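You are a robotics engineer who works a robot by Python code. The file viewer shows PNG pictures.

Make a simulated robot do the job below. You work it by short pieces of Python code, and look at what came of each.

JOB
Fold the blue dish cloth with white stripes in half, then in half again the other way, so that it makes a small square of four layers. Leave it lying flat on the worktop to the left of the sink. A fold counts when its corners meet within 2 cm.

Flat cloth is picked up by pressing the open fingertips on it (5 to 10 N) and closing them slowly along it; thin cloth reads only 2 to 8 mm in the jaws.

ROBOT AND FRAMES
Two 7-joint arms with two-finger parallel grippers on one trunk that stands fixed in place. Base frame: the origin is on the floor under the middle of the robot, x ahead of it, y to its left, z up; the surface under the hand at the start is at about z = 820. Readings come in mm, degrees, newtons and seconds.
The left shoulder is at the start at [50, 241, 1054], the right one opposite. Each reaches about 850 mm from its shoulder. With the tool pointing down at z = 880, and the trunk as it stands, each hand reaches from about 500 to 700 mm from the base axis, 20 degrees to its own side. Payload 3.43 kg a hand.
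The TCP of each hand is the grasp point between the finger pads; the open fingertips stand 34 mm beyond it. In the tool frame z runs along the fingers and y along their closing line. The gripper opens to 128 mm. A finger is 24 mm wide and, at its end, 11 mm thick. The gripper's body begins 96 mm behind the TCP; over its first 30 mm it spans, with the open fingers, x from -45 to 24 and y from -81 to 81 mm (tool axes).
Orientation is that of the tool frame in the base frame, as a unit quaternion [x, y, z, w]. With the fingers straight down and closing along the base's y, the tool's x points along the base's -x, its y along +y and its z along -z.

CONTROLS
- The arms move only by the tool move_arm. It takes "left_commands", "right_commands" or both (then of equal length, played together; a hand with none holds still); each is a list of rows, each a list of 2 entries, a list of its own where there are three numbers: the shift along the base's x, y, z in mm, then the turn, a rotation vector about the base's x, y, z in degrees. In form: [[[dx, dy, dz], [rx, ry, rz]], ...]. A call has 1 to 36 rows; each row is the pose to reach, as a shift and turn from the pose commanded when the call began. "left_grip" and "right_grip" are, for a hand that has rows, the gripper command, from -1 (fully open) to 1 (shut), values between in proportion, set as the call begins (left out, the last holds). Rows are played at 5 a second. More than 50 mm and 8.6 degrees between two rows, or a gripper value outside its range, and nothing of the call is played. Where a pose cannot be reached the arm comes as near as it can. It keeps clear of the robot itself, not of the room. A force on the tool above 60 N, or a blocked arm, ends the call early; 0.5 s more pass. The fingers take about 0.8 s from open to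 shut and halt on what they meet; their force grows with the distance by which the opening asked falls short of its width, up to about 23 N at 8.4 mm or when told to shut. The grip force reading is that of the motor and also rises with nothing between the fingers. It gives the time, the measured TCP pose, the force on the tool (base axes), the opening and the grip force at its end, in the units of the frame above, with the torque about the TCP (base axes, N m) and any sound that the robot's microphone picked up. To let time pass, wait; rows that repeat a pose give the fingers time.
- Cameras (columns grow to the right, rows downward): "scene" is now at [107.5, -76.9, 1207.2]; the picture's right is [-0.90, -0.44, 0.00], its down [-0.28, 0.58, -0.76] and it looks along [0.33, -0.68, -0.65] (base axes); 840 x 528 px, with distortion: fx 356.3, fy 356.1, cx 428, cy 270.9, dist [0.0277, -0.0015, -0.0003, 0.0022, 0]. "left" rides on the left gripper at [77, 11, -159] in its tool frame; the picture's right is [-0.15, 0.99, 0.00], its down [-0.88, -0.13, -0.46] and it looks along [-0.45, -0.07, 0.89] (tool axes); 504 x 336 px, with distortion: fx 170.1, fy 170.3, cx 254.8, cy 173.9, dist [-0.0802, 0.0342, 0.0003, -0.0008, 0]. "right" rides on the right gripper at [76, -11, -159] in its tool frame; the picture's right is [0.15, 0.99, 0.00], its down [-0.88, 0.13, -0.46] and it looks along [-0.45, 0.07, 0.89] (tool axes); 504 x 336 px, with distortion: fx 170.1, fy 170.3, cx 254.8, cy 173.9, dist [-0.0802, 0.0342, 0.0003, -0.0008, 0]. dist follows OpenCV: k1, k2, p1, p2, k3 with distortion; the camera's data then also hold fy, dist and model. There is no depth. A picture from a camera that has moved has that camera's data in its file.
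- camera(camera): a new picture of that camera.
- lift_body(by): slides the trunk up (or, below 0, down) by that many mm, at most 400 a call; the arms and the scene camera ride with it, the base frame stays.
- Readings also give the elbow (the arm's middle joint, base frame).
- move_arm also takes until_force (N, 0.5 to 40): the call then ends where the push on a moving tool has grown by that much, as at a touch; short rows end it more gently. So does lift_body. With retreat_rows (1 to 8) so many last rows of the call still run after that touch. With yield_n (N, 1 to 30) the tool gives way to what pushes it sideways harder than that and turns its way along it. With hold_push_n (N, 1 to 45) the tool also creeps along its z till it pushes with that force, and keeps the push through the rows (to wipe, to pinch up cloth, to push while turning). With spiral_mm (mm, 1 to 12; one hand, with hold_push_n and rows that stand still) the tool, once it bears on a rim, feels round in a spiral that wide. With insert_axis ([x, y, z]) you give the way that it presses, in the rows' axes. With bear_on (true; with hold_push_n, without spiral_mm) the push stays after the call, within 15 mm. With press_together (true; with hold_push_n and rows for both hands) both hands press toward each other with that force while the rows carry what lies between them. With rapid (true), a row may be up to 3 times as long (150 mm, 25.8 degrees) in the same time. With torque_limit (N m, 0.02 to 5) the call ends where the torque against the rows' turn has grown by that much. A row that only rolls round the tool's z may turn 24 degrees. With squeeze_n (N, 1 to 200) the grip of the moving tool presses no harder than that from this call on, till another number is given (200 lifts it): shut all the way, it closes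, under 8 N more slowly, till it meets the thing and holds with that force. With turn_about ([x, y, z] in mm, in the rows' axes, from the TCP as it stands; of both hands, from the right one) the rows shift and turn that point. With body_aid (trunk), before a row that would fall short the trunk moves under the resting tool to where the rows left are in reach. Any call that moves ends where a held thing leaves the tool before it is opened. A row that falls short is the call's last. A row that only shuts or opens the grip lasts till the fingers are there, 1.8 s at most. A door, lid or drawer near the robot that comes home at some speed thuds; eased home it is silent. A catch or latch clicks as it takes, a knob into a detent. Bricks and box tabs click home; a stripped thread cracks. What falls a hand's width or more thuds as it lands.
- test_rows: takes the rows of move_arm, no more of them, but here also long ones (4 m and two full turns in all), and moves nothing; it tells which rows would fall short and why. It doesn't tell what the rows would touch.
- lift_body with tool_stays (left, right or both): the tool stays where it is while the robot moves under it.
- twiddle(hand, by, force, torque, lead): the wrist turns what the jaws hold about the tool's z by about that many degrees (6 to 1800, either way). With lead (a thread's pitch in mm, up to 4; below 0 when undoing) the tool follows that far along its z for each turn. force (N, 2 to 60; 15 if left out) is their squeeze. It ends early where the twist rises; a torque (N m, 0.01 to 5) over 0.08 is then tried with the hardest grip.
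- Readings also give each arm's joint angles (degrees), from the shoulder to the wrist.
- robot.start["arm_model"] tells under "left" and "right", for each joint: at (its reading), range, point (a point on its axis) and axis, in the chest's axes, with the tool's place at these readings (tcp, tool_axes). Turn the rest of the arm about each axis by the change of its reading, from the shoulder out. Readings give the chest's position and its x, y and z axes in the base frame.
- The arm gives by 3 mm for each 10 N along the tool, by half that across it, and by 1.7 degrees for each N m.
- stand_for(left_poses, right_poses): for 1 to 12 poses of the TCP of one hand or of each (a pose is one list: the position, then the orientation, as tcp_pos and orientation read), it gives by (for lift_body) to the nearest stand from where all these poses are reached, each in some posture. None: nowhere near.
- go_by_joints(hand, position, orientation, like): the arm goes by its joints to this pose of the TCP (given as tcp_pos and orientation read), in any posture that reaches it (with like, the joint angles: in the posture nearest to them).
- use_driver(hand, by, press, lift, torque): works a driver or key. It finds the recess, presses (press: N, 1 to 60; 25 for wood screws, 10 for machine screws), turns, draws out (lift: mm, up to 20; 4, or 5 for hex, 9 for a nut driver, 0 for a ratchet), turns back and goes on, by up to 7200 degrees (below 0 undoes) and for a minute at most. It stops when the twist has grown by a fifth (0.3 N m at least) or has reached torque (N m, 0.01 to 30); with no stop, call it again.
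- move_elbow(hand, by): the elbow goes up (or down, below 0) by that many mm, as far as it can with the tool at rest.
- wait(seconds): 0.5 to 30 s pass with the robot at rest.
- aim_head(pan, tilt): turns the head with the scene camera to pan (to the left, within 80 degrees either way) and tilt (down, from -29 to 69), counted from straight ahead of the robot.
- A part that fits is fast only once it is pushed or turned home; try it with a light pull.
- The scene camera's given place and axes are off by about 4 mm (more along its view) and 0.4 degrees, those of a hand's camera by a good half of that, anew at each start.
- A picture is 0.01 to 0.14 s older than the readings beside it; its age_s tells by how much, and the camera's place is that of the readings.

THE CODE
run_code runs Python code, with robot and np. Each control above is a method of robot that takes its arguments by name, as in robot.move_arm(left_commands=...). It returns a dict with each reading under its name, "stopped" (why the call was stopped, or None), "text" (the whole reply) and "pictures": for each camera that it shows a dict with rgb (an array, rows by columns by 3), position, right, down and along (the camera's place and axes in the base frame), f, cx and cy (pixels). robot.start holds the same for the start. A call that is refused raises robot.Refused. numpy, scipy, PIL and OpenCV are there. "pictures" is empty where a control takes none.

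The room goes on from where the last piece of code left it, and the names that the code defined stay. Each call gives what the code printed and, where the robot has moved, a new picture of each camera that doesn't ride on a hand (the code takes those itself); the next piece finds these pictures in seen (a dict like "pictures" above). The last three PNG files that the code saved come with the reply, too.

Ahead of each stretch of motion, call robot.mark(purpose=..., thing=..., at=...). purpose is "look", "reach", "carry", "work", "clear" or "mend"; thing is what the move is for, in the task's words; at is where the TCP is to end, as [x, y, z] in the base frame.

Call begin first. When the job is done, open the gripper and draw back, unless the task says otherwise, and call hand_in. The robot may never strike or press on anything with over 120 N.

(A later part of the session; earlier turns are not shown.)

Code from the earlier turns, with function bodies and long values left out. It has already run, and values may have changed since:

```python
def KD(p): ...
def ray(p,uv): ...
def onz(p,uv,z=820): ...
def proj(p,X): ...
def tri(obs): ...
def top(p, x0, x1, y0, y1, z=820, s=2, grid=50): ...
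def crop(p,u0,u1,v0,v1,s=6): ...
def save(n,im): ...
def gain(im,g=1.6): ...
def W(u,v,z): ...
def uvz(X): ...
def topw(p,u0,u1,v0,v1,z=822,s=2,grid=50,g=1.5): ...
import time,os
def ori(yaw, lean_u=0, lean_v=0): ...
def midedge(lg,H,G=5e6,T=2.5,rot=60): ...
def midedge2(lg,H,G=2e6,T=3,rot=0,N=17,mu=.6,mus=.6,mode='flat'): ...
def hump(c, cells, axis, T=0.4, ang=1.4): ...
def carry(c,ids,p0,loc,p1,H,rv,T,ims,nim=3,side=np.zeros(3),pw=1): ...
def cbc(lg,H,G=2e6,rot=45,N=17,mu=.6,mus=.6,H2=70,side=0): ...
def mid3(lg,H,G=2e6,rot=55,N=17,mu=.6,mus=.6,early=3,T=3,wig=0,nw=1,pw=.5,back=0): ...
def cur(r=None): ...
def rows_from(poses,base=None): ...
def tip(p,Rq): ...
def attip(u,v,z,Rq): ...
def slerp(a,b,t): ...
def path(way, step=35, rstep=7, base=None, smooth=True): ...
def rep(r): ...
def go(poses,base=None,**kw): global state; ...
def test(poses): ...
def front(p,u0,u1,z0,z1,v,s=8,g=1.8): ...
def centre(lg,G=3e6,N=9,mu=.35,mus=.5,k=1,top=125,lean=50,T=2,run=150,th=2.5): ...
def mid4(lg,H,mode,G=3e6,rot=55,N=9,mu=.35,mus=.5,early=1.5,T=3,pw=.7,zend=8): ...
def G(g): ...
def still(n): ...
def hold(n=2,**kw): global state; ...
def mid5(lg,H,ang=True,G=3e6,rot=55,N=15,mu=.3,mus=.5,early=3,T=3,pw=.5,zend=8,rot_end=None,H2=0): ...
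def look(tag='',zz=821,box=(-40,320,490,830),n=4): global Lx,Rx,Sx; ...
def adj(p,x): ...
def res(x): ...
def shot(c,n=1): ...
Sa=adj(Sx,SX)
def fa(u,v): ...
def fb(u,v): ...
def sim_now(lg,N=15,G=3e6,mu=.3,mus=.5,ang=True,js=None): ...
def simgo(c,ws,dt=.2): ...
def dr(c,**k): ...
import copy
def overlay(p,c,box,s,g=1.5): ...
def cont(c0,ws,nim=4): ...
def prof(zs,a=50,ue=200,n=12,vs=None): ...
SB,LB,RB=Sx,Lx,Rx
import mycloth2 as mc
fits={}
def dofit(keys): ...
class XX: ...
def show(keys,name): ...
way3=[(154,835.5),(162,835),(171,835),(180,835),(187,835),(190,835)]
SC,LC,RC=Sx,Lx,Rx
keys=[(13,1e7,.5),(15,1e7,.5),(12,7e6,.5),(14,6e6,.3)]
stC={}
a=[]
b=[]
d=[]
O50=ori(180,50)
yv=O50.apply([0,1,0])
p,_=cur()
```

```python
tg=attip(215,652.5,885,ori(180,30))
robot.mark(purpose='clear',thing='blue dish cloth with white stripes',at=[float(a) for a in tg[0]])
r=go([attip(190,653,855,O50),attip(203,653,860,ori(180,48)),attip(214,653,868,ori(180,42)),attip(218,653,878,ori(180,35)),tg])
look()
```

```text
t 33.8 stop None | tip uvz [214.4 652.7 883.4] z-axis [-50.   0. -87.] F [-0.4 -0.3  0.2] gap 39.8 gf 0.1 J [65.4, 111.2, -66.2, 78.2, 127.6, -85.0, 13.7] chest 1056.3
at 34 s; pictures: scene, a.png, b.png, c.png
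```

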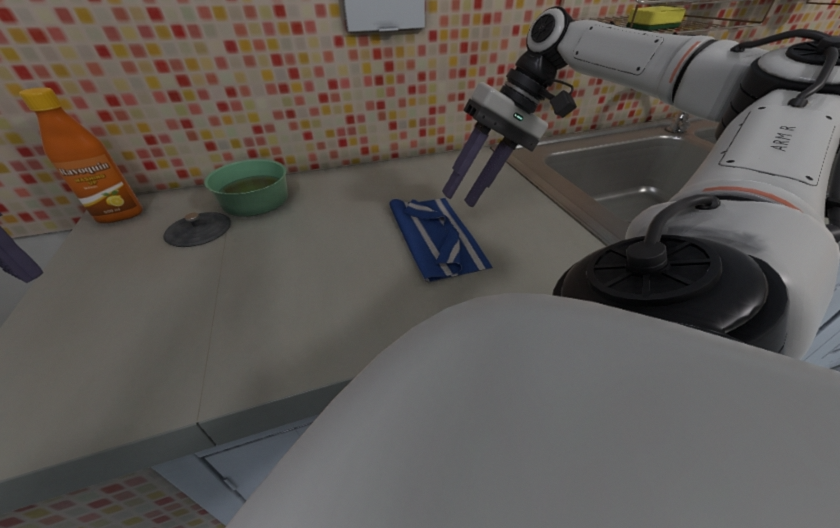

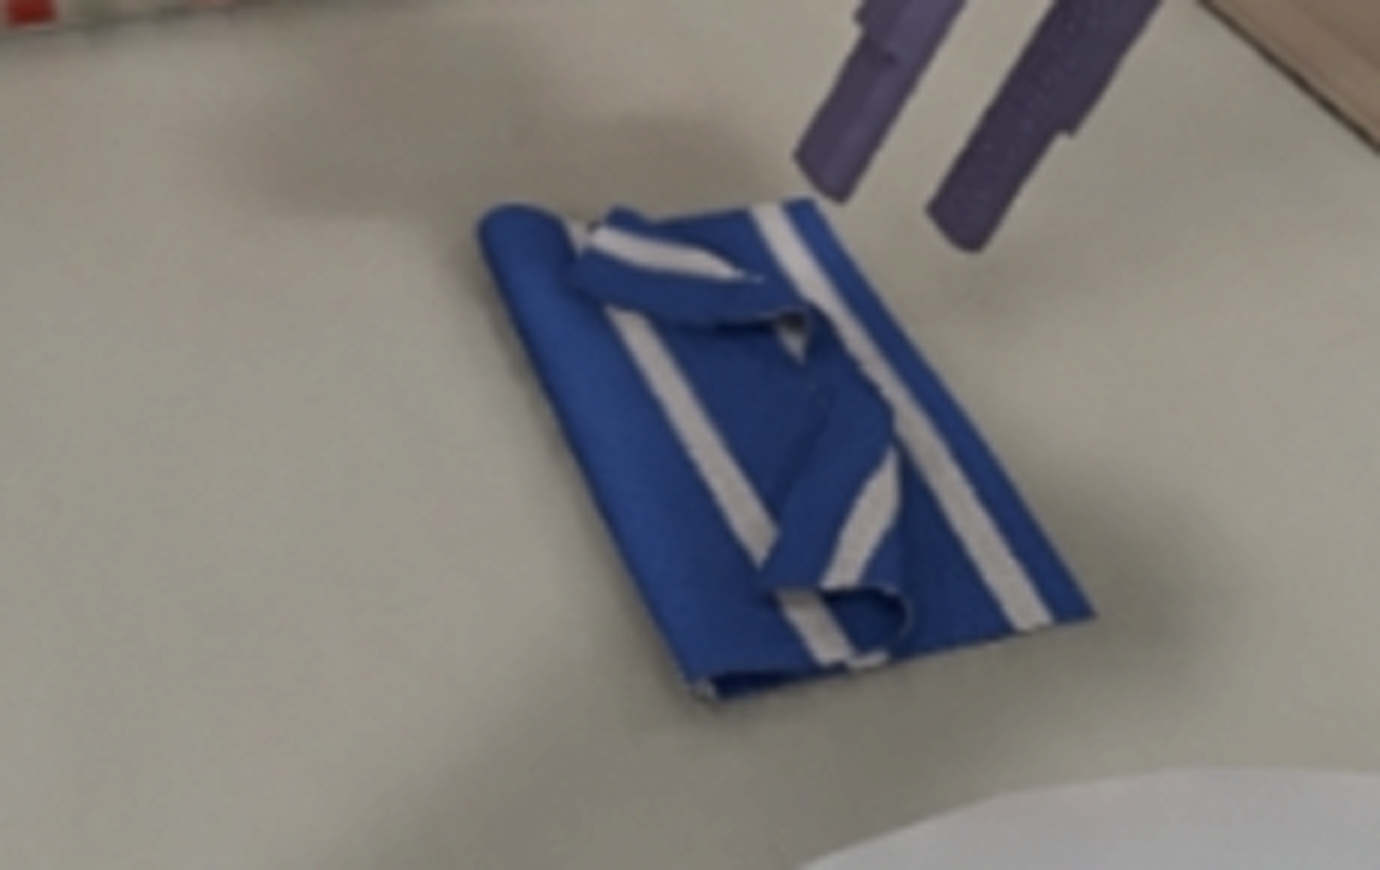

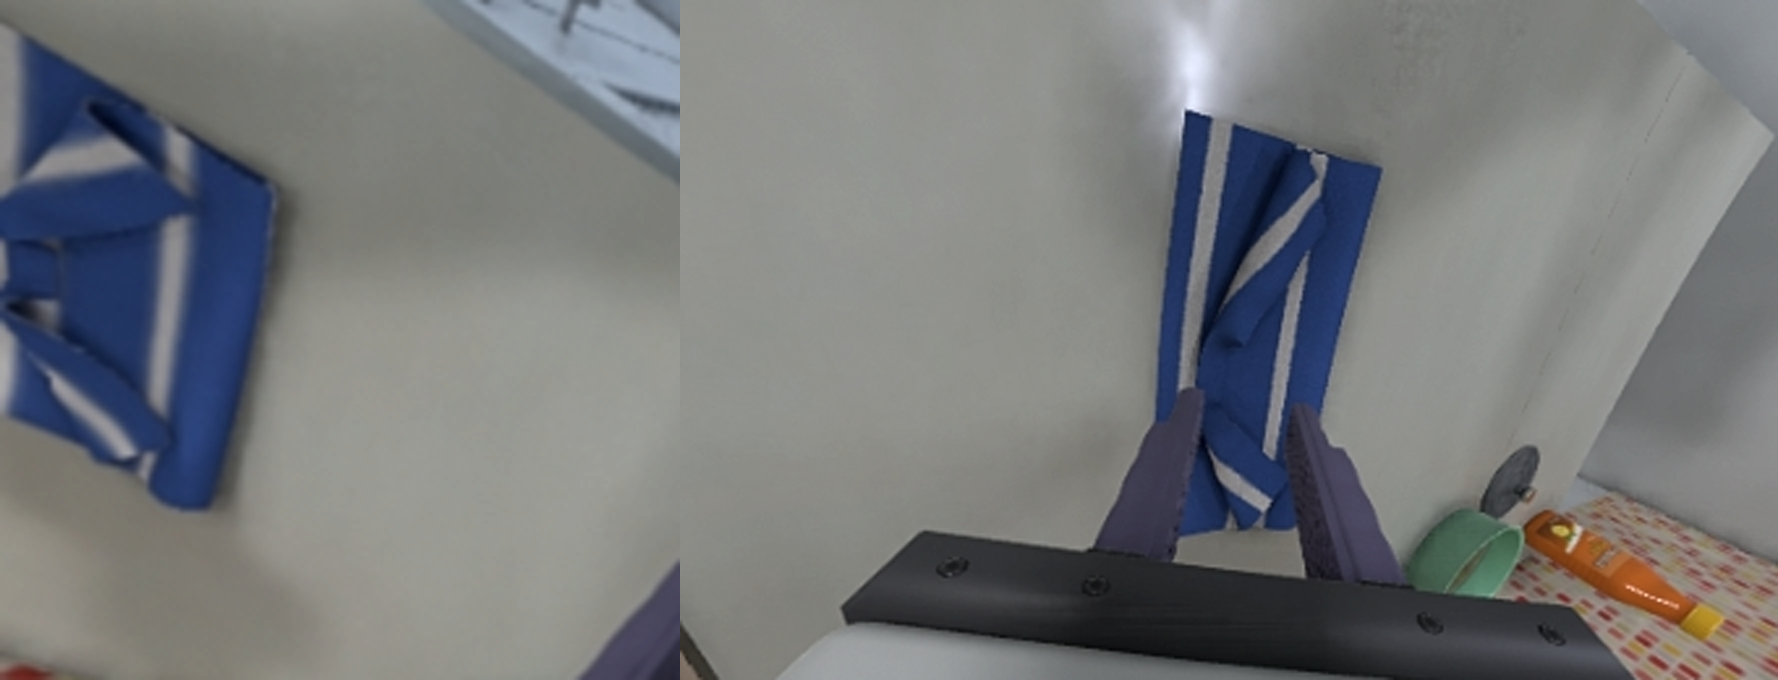

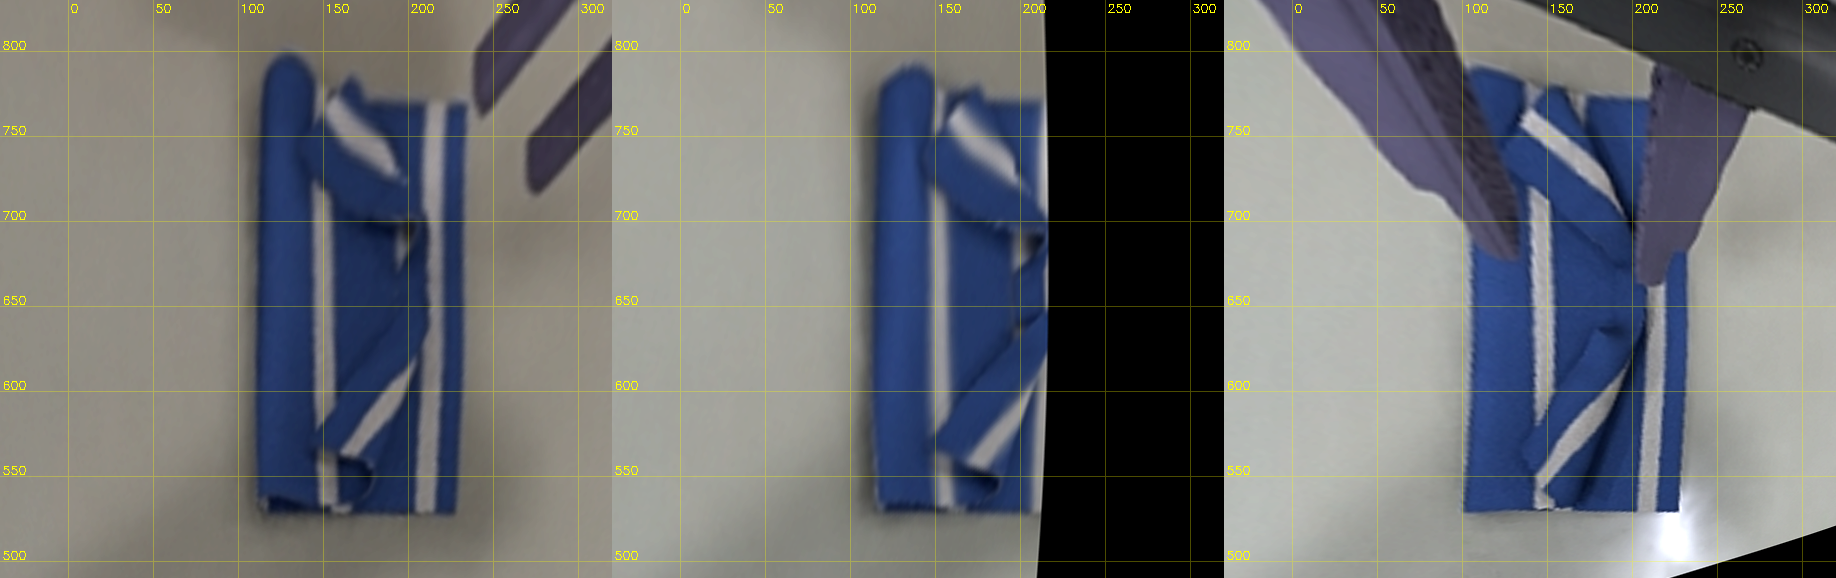

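```python
SD,LD,RD=shot('scene',10),shot('left',10),shot('right',10)
save('a.png',gain(crop(RD,215,325,35,215,7),1.6))
save('b.png',np.hstack([topw(p,90,250,510,810,z=826,s=3.5,grid=20,g=1.8) for p in (SD,LD,RD)]))
save('c.png',gain(crop(SD,405,500,215,290,12),1.9))
```

```text
at 34 s; pictures: a.png, b.png, c.png
```

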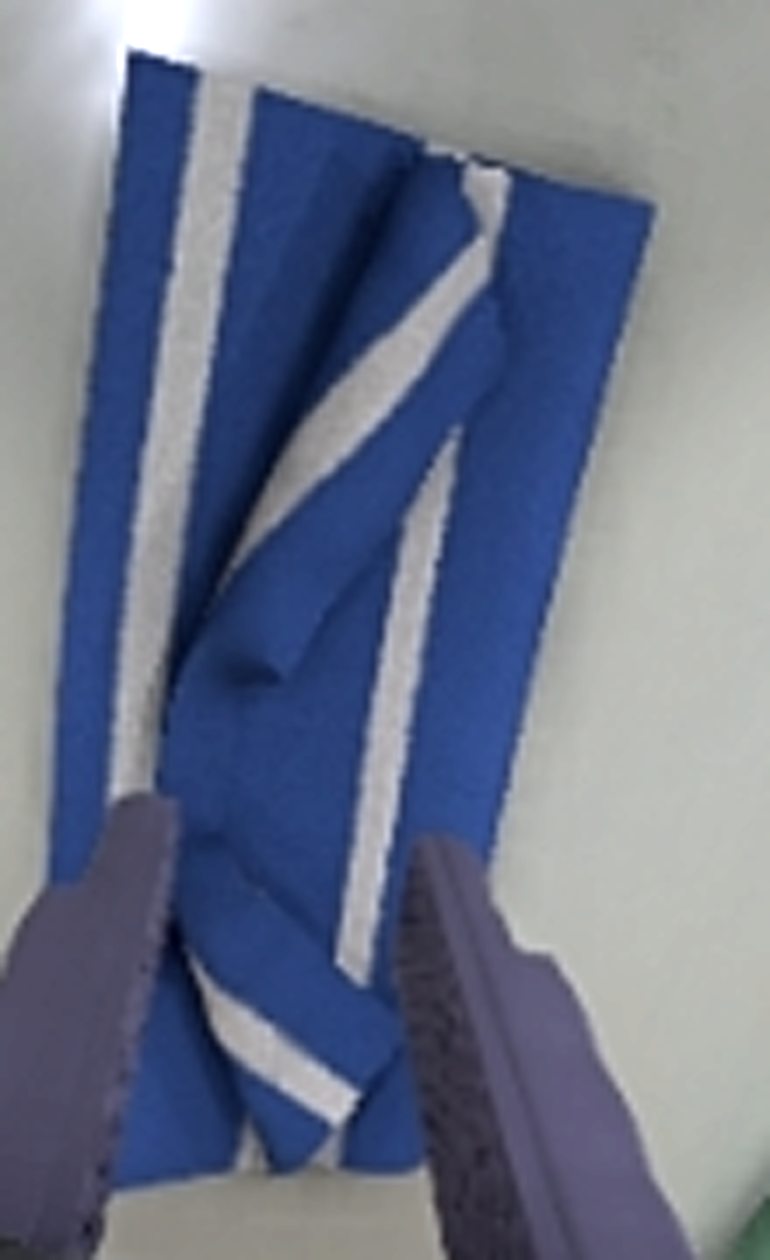

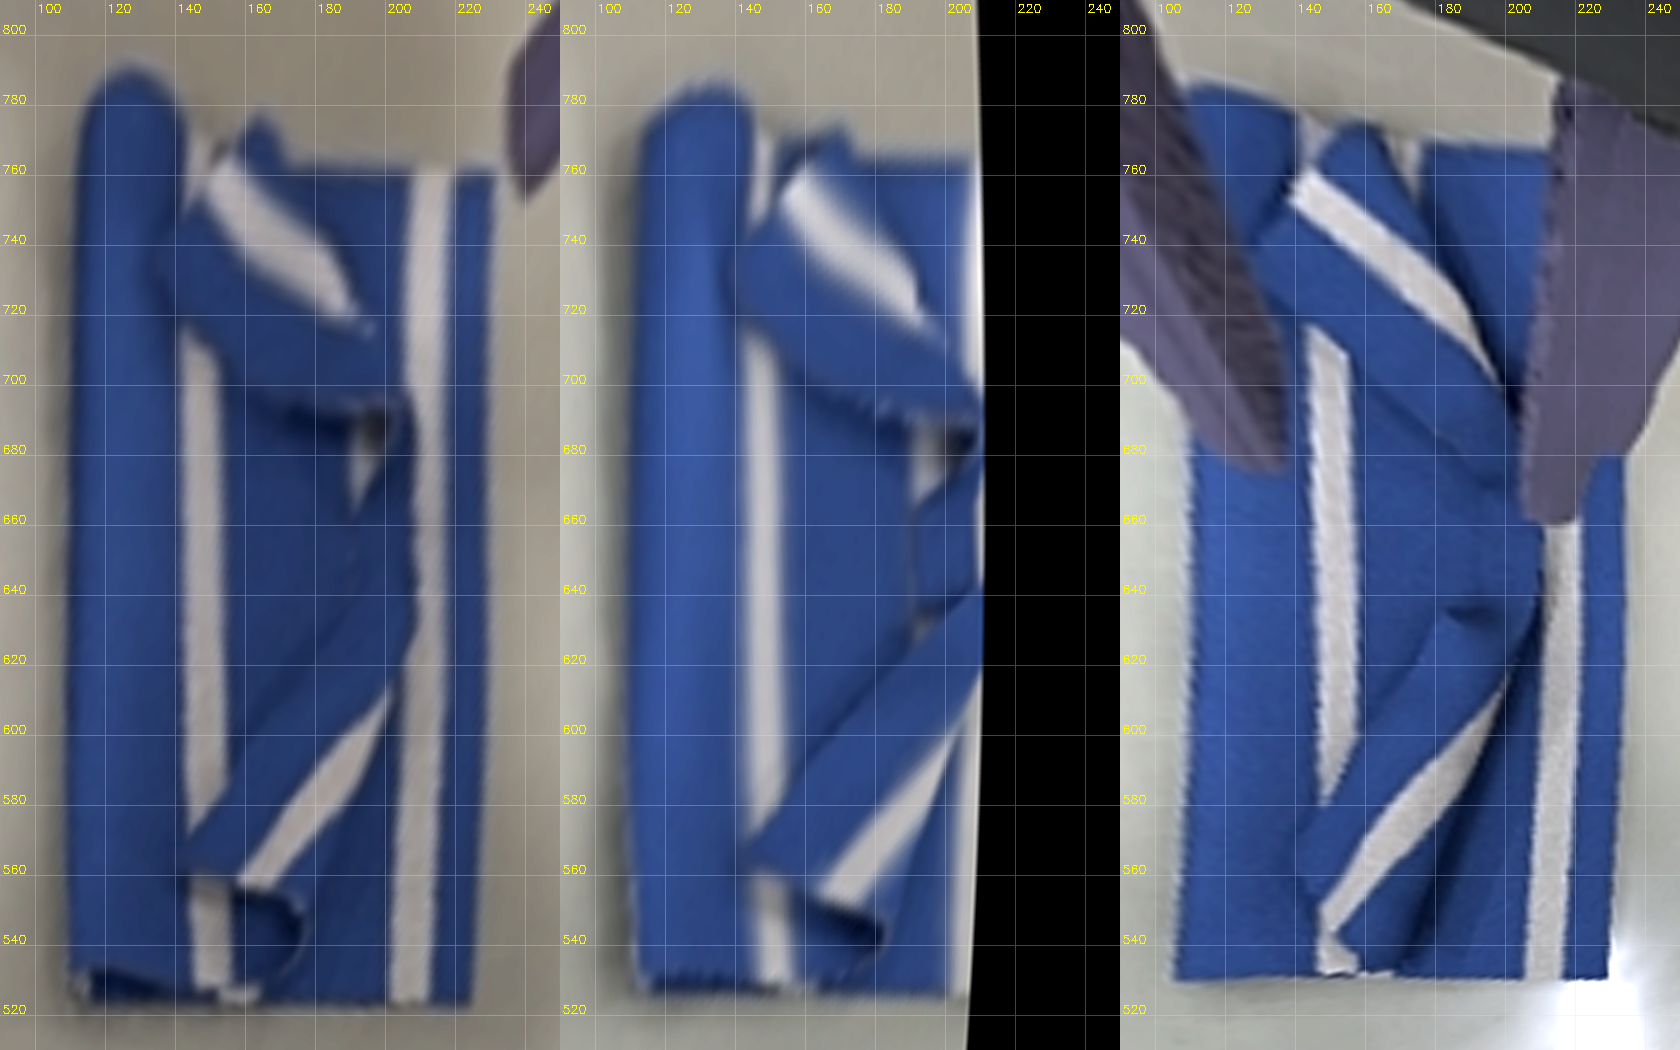

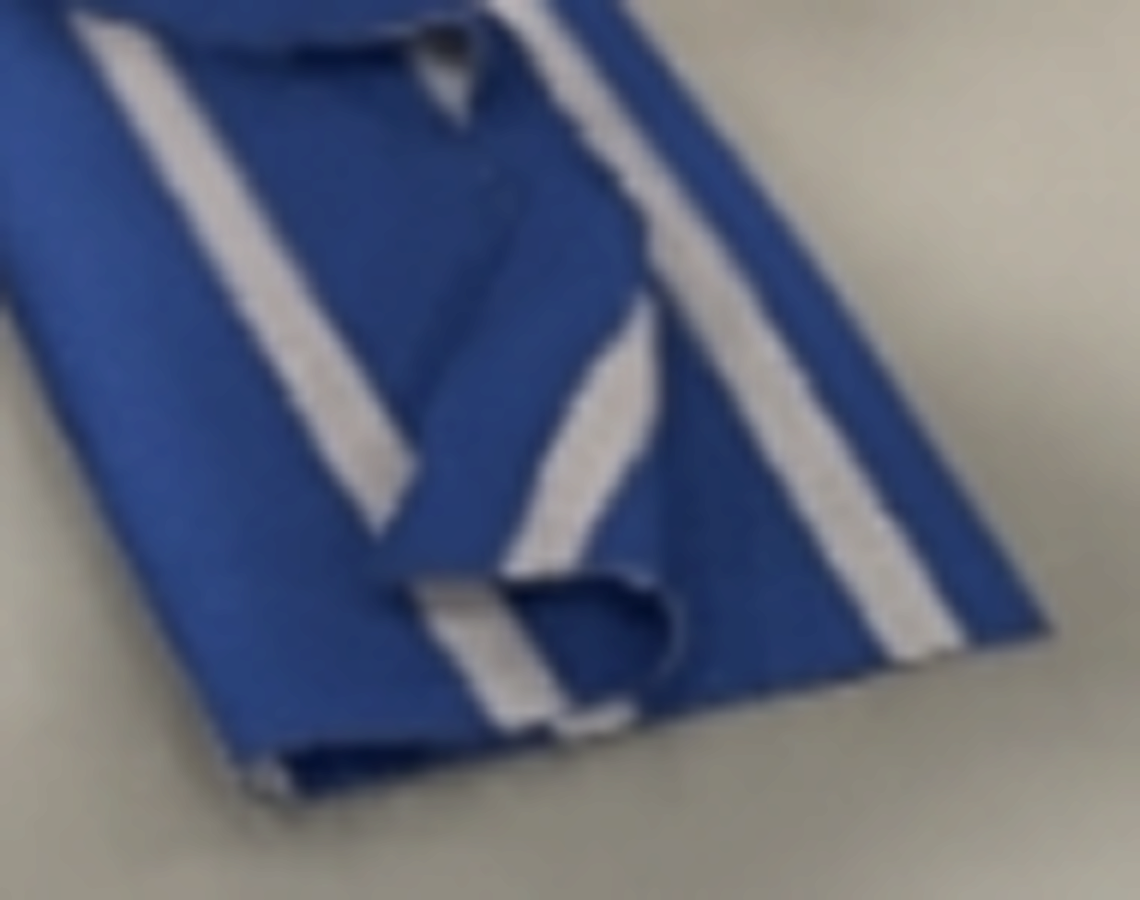

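```python
O270=ori(270)
tg=attip(155,652,840,O270)
robot.mark(purpose='mend',thing='blue dish cloth with white stripes',at=[float(a) for a in attip(245,652,828,O270)[0]])
ps=path([attip(165,652,865,slerp(cur()[1],O270,.85)),tg],step=30,rstep=7.5)
test(ps)
r=go(ps,right_grip=G(114))
look()
```

```text
every row is in reach
t 37.1 stop None | tip uvz [155.2 652.4 839.5] z-axis [   0.   -1. -100.] F [ 0.2 -0.9 -0.8] gap 113.8 gf 0.0 J [60.3, 92.9, -52.0, 92.4, 91.8, -98.7, -44.9] chest 1056.3
at 37 s; pictures: scene, a.png, b.png, c.png
```

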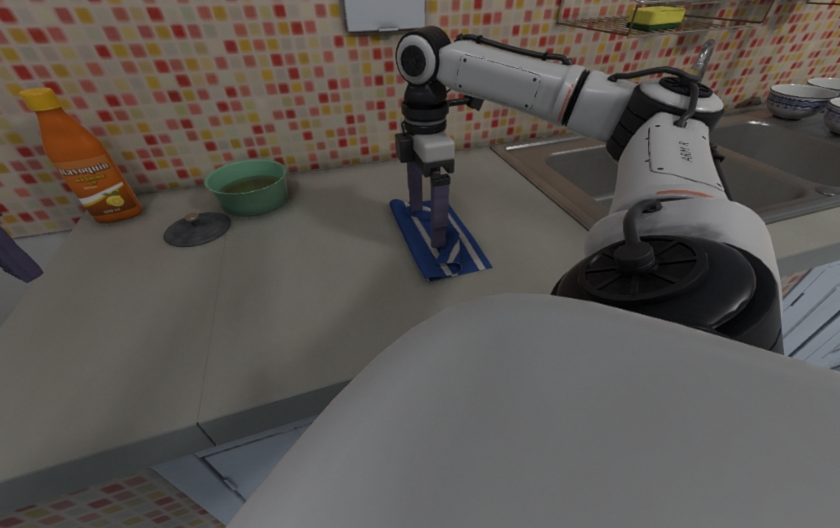

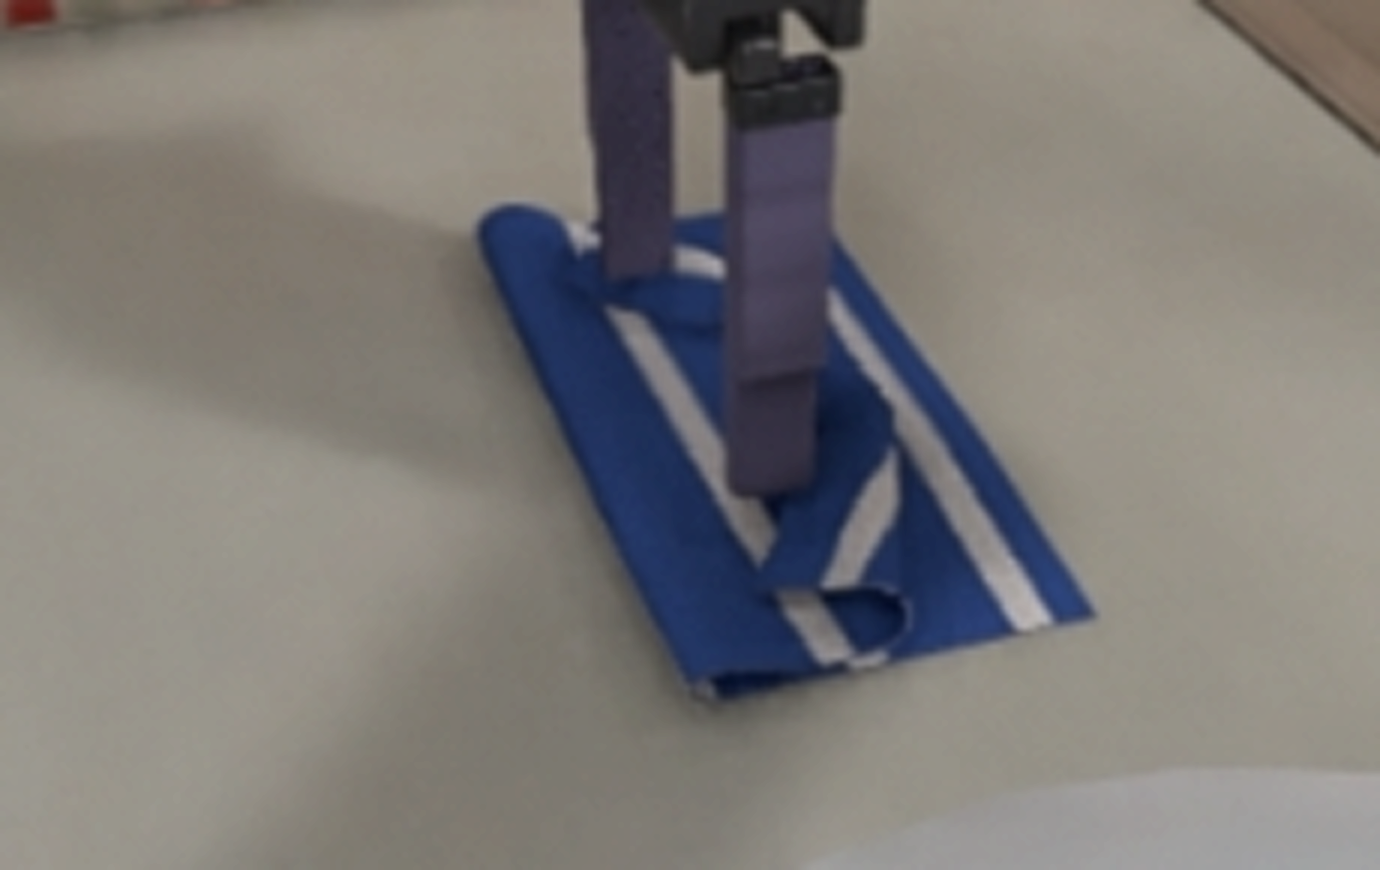

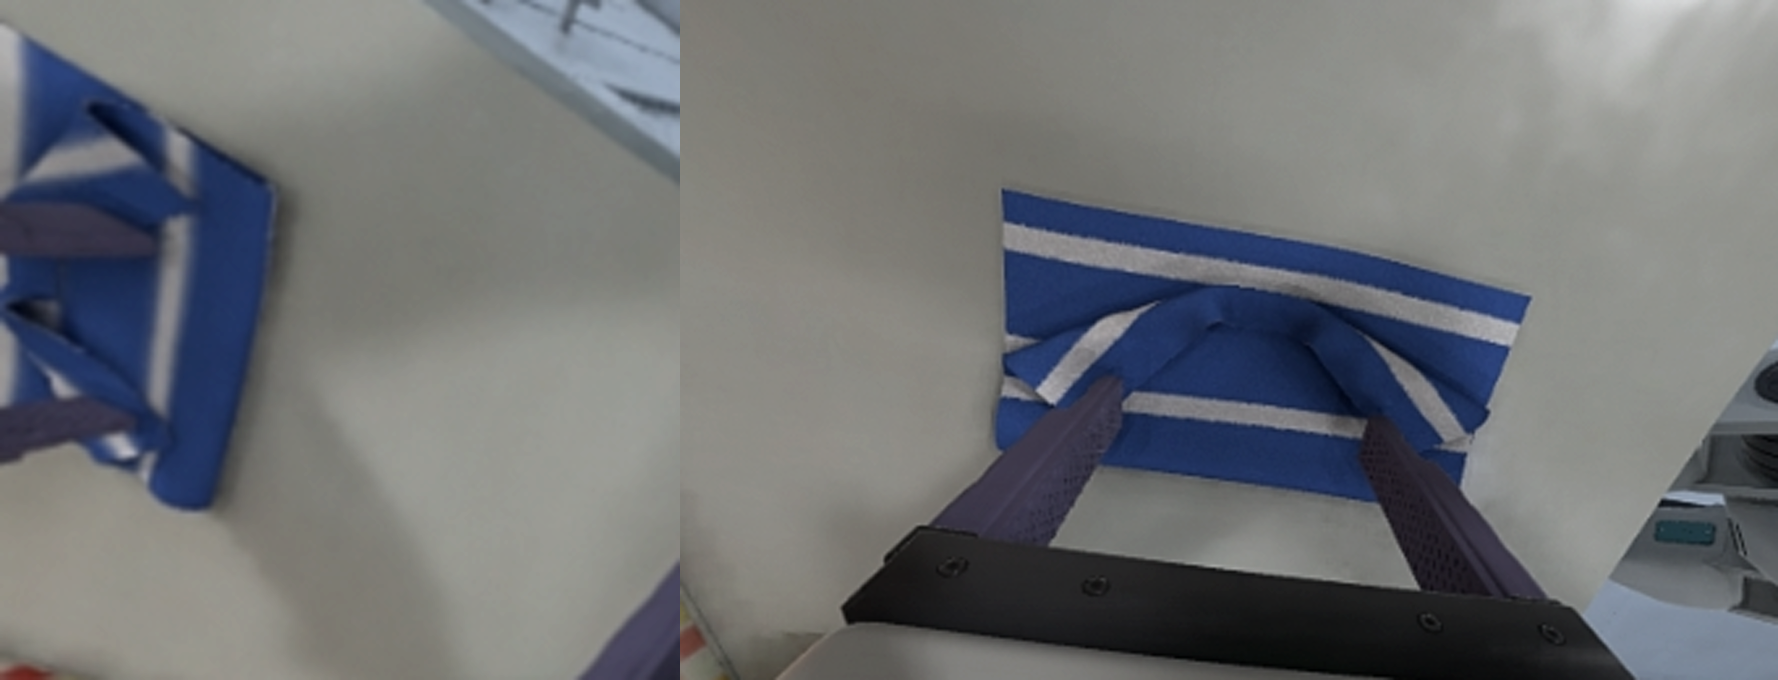

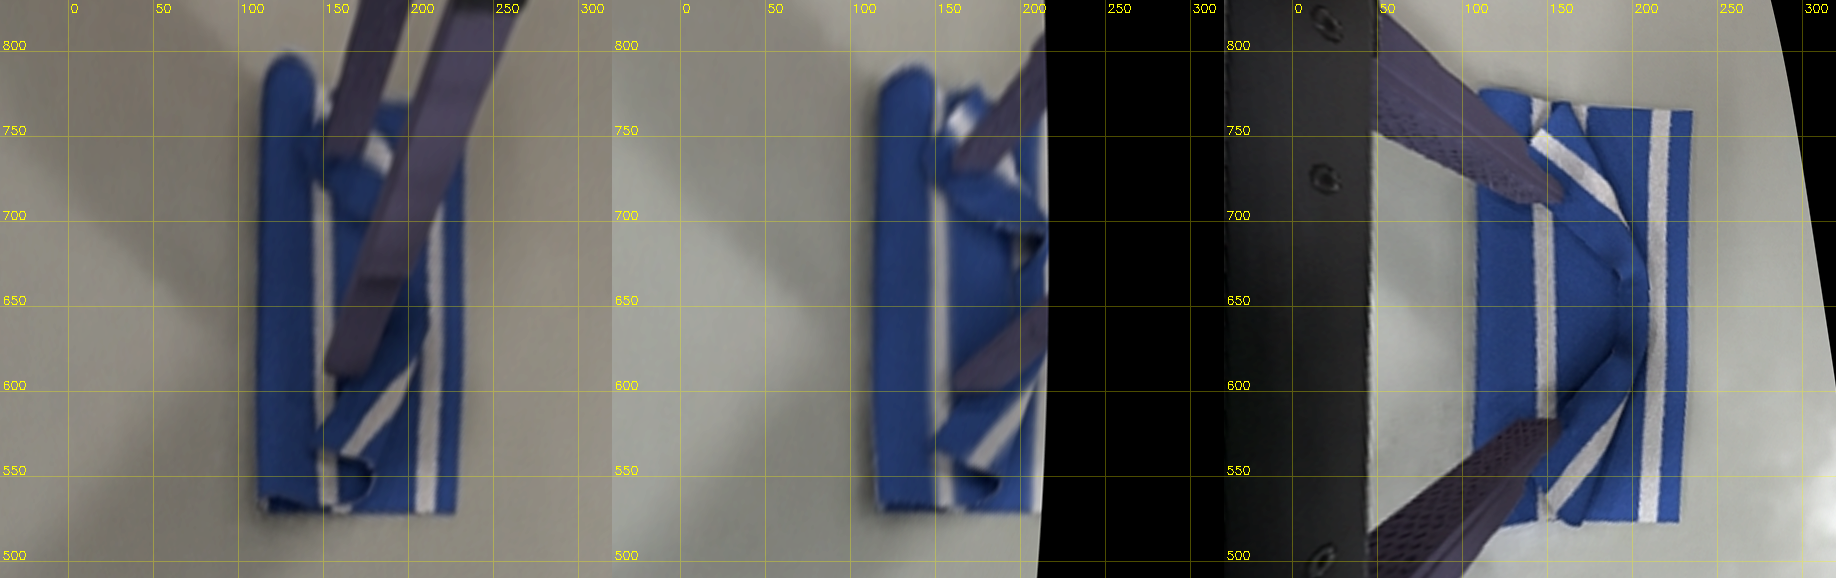

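```python
way=[(155,835),(156,830),(159,827.5),(166,827.3),(176,827.3),(186,827.3),(195,827.3),(200,827.3)]
r=go([attip(u,651,z,O270) for u,z in way],right_grip=-1)
look()
```

```text
t 39.1 stop None | tip uvz [199.2 650.4 827.3] z-axis [  -1.    1. -100.] F [-0.6  0.6 -0.5] gap 127.9 gf 0.1 J [57.9, 100.6, -56.2, 92.8, 95.6, -91.5, -51.0] chest 1056.3
at 39 s; pictures: scene, a.png, b.png, c.png
```

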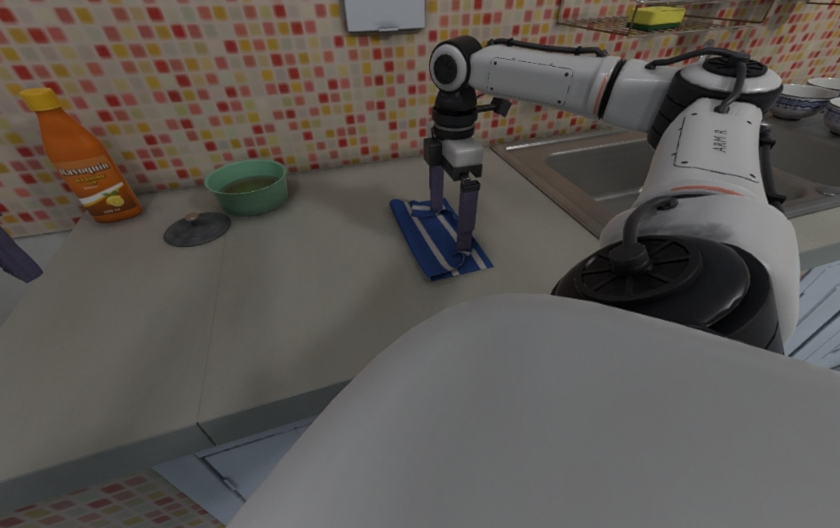

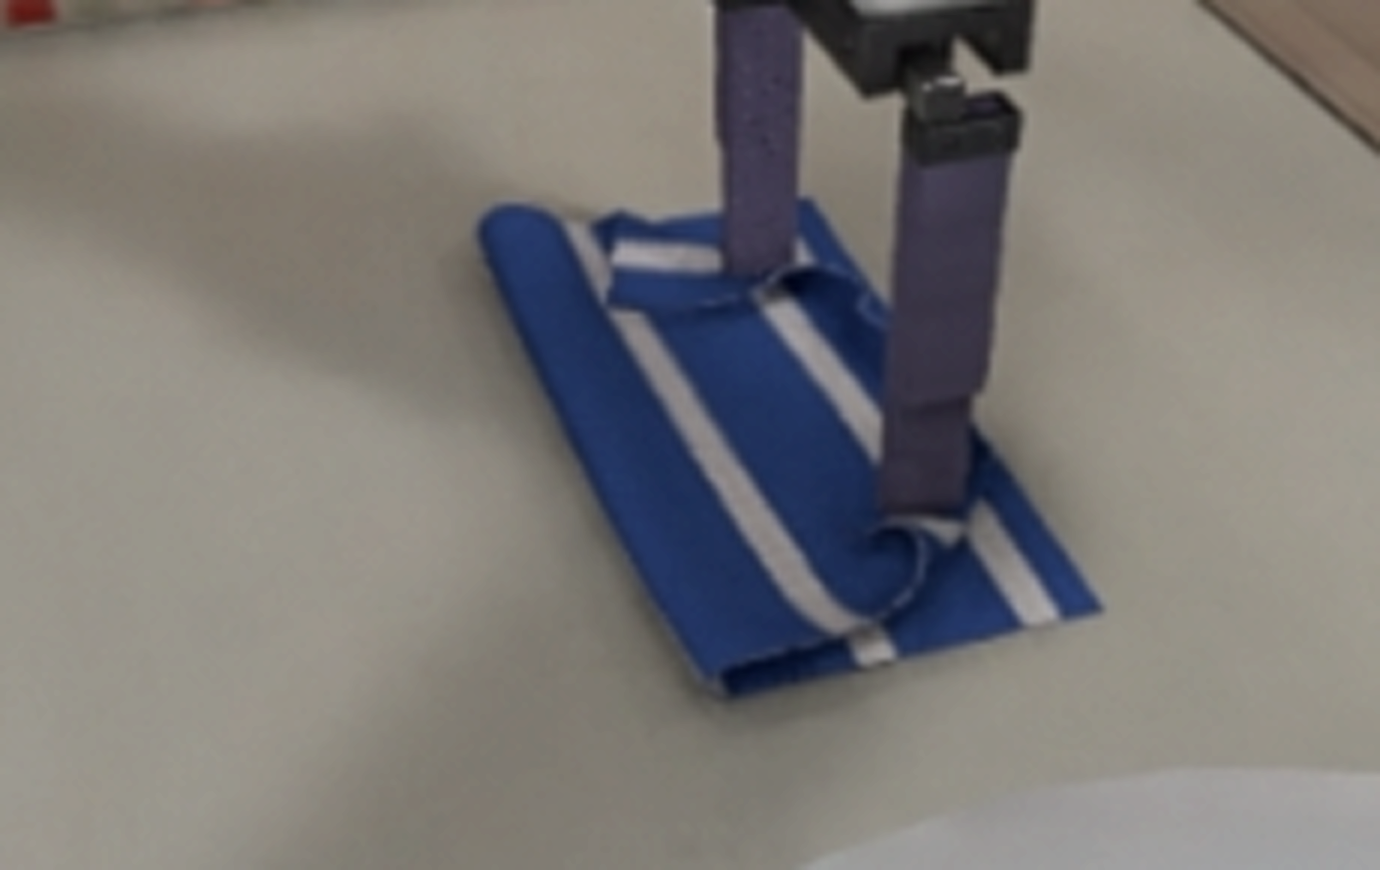

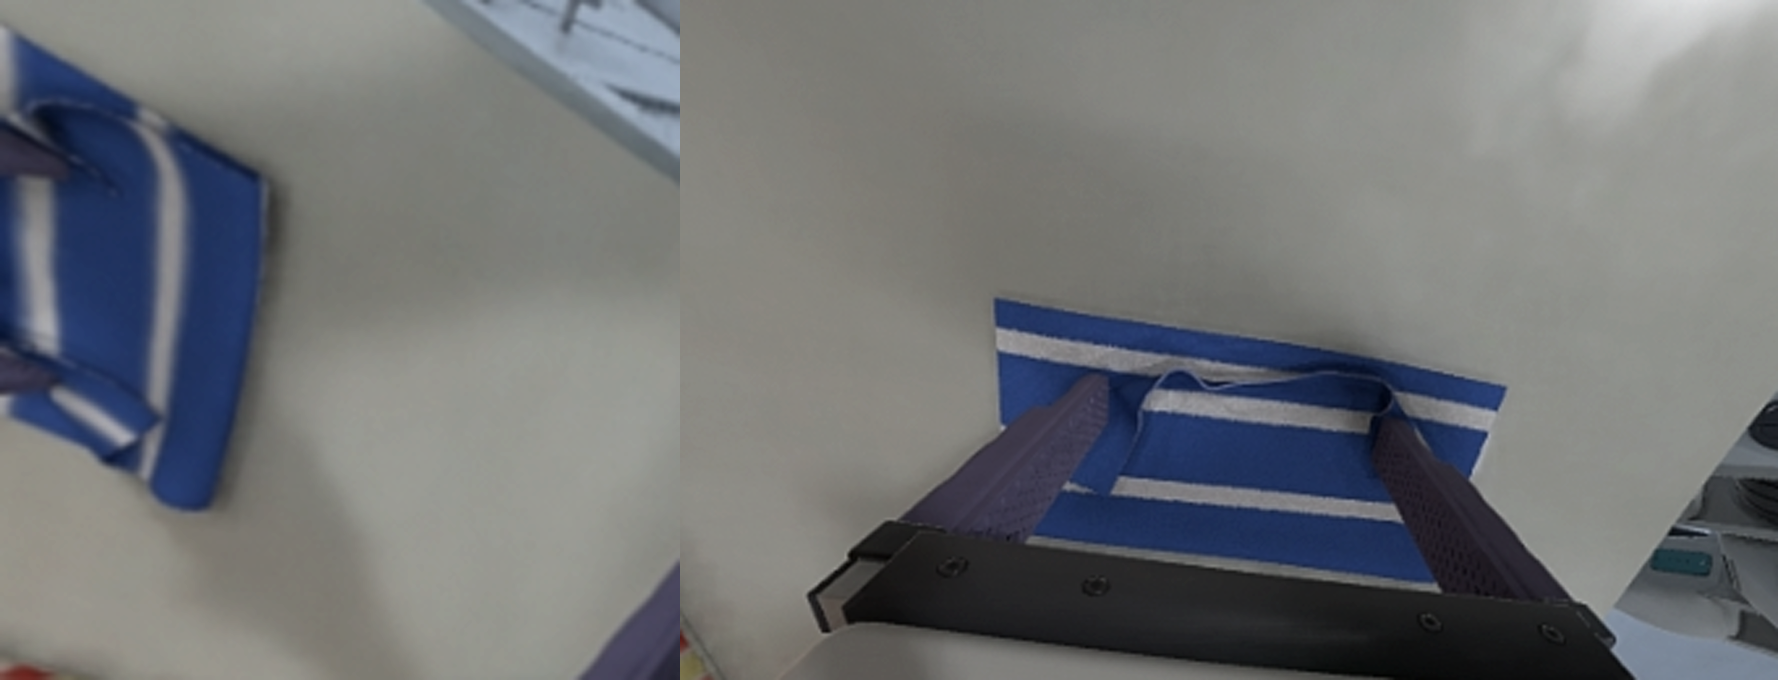

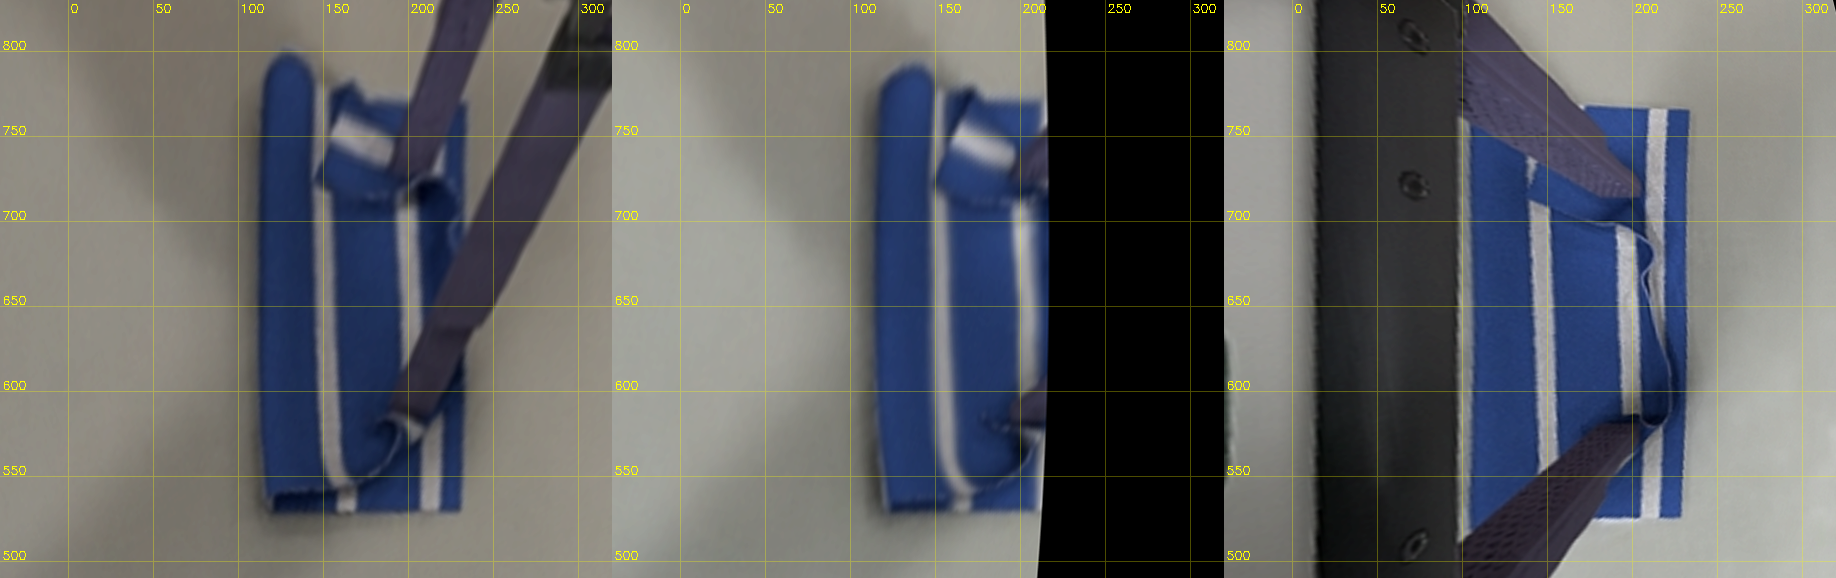

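```python
way=[(203,830),(208,837),(212,847),(213,855),(213,858)]
r=go([attip(u,651,z,O270) for u,z in way])
look()
```

```text
t 40.5 stop None | tip uvz [211.8 651.4 858.7] z-axis [   0.   -1. -100.] F [0.3 0.7 0.3] gap 127.9 gf 0.0 J [59.1, 100.9, -52.0, 90.3, 95.6, -97.9, -53.3] chest 1056.3
at 41 s; pictures: scene, a.png, b.png, c.png
```

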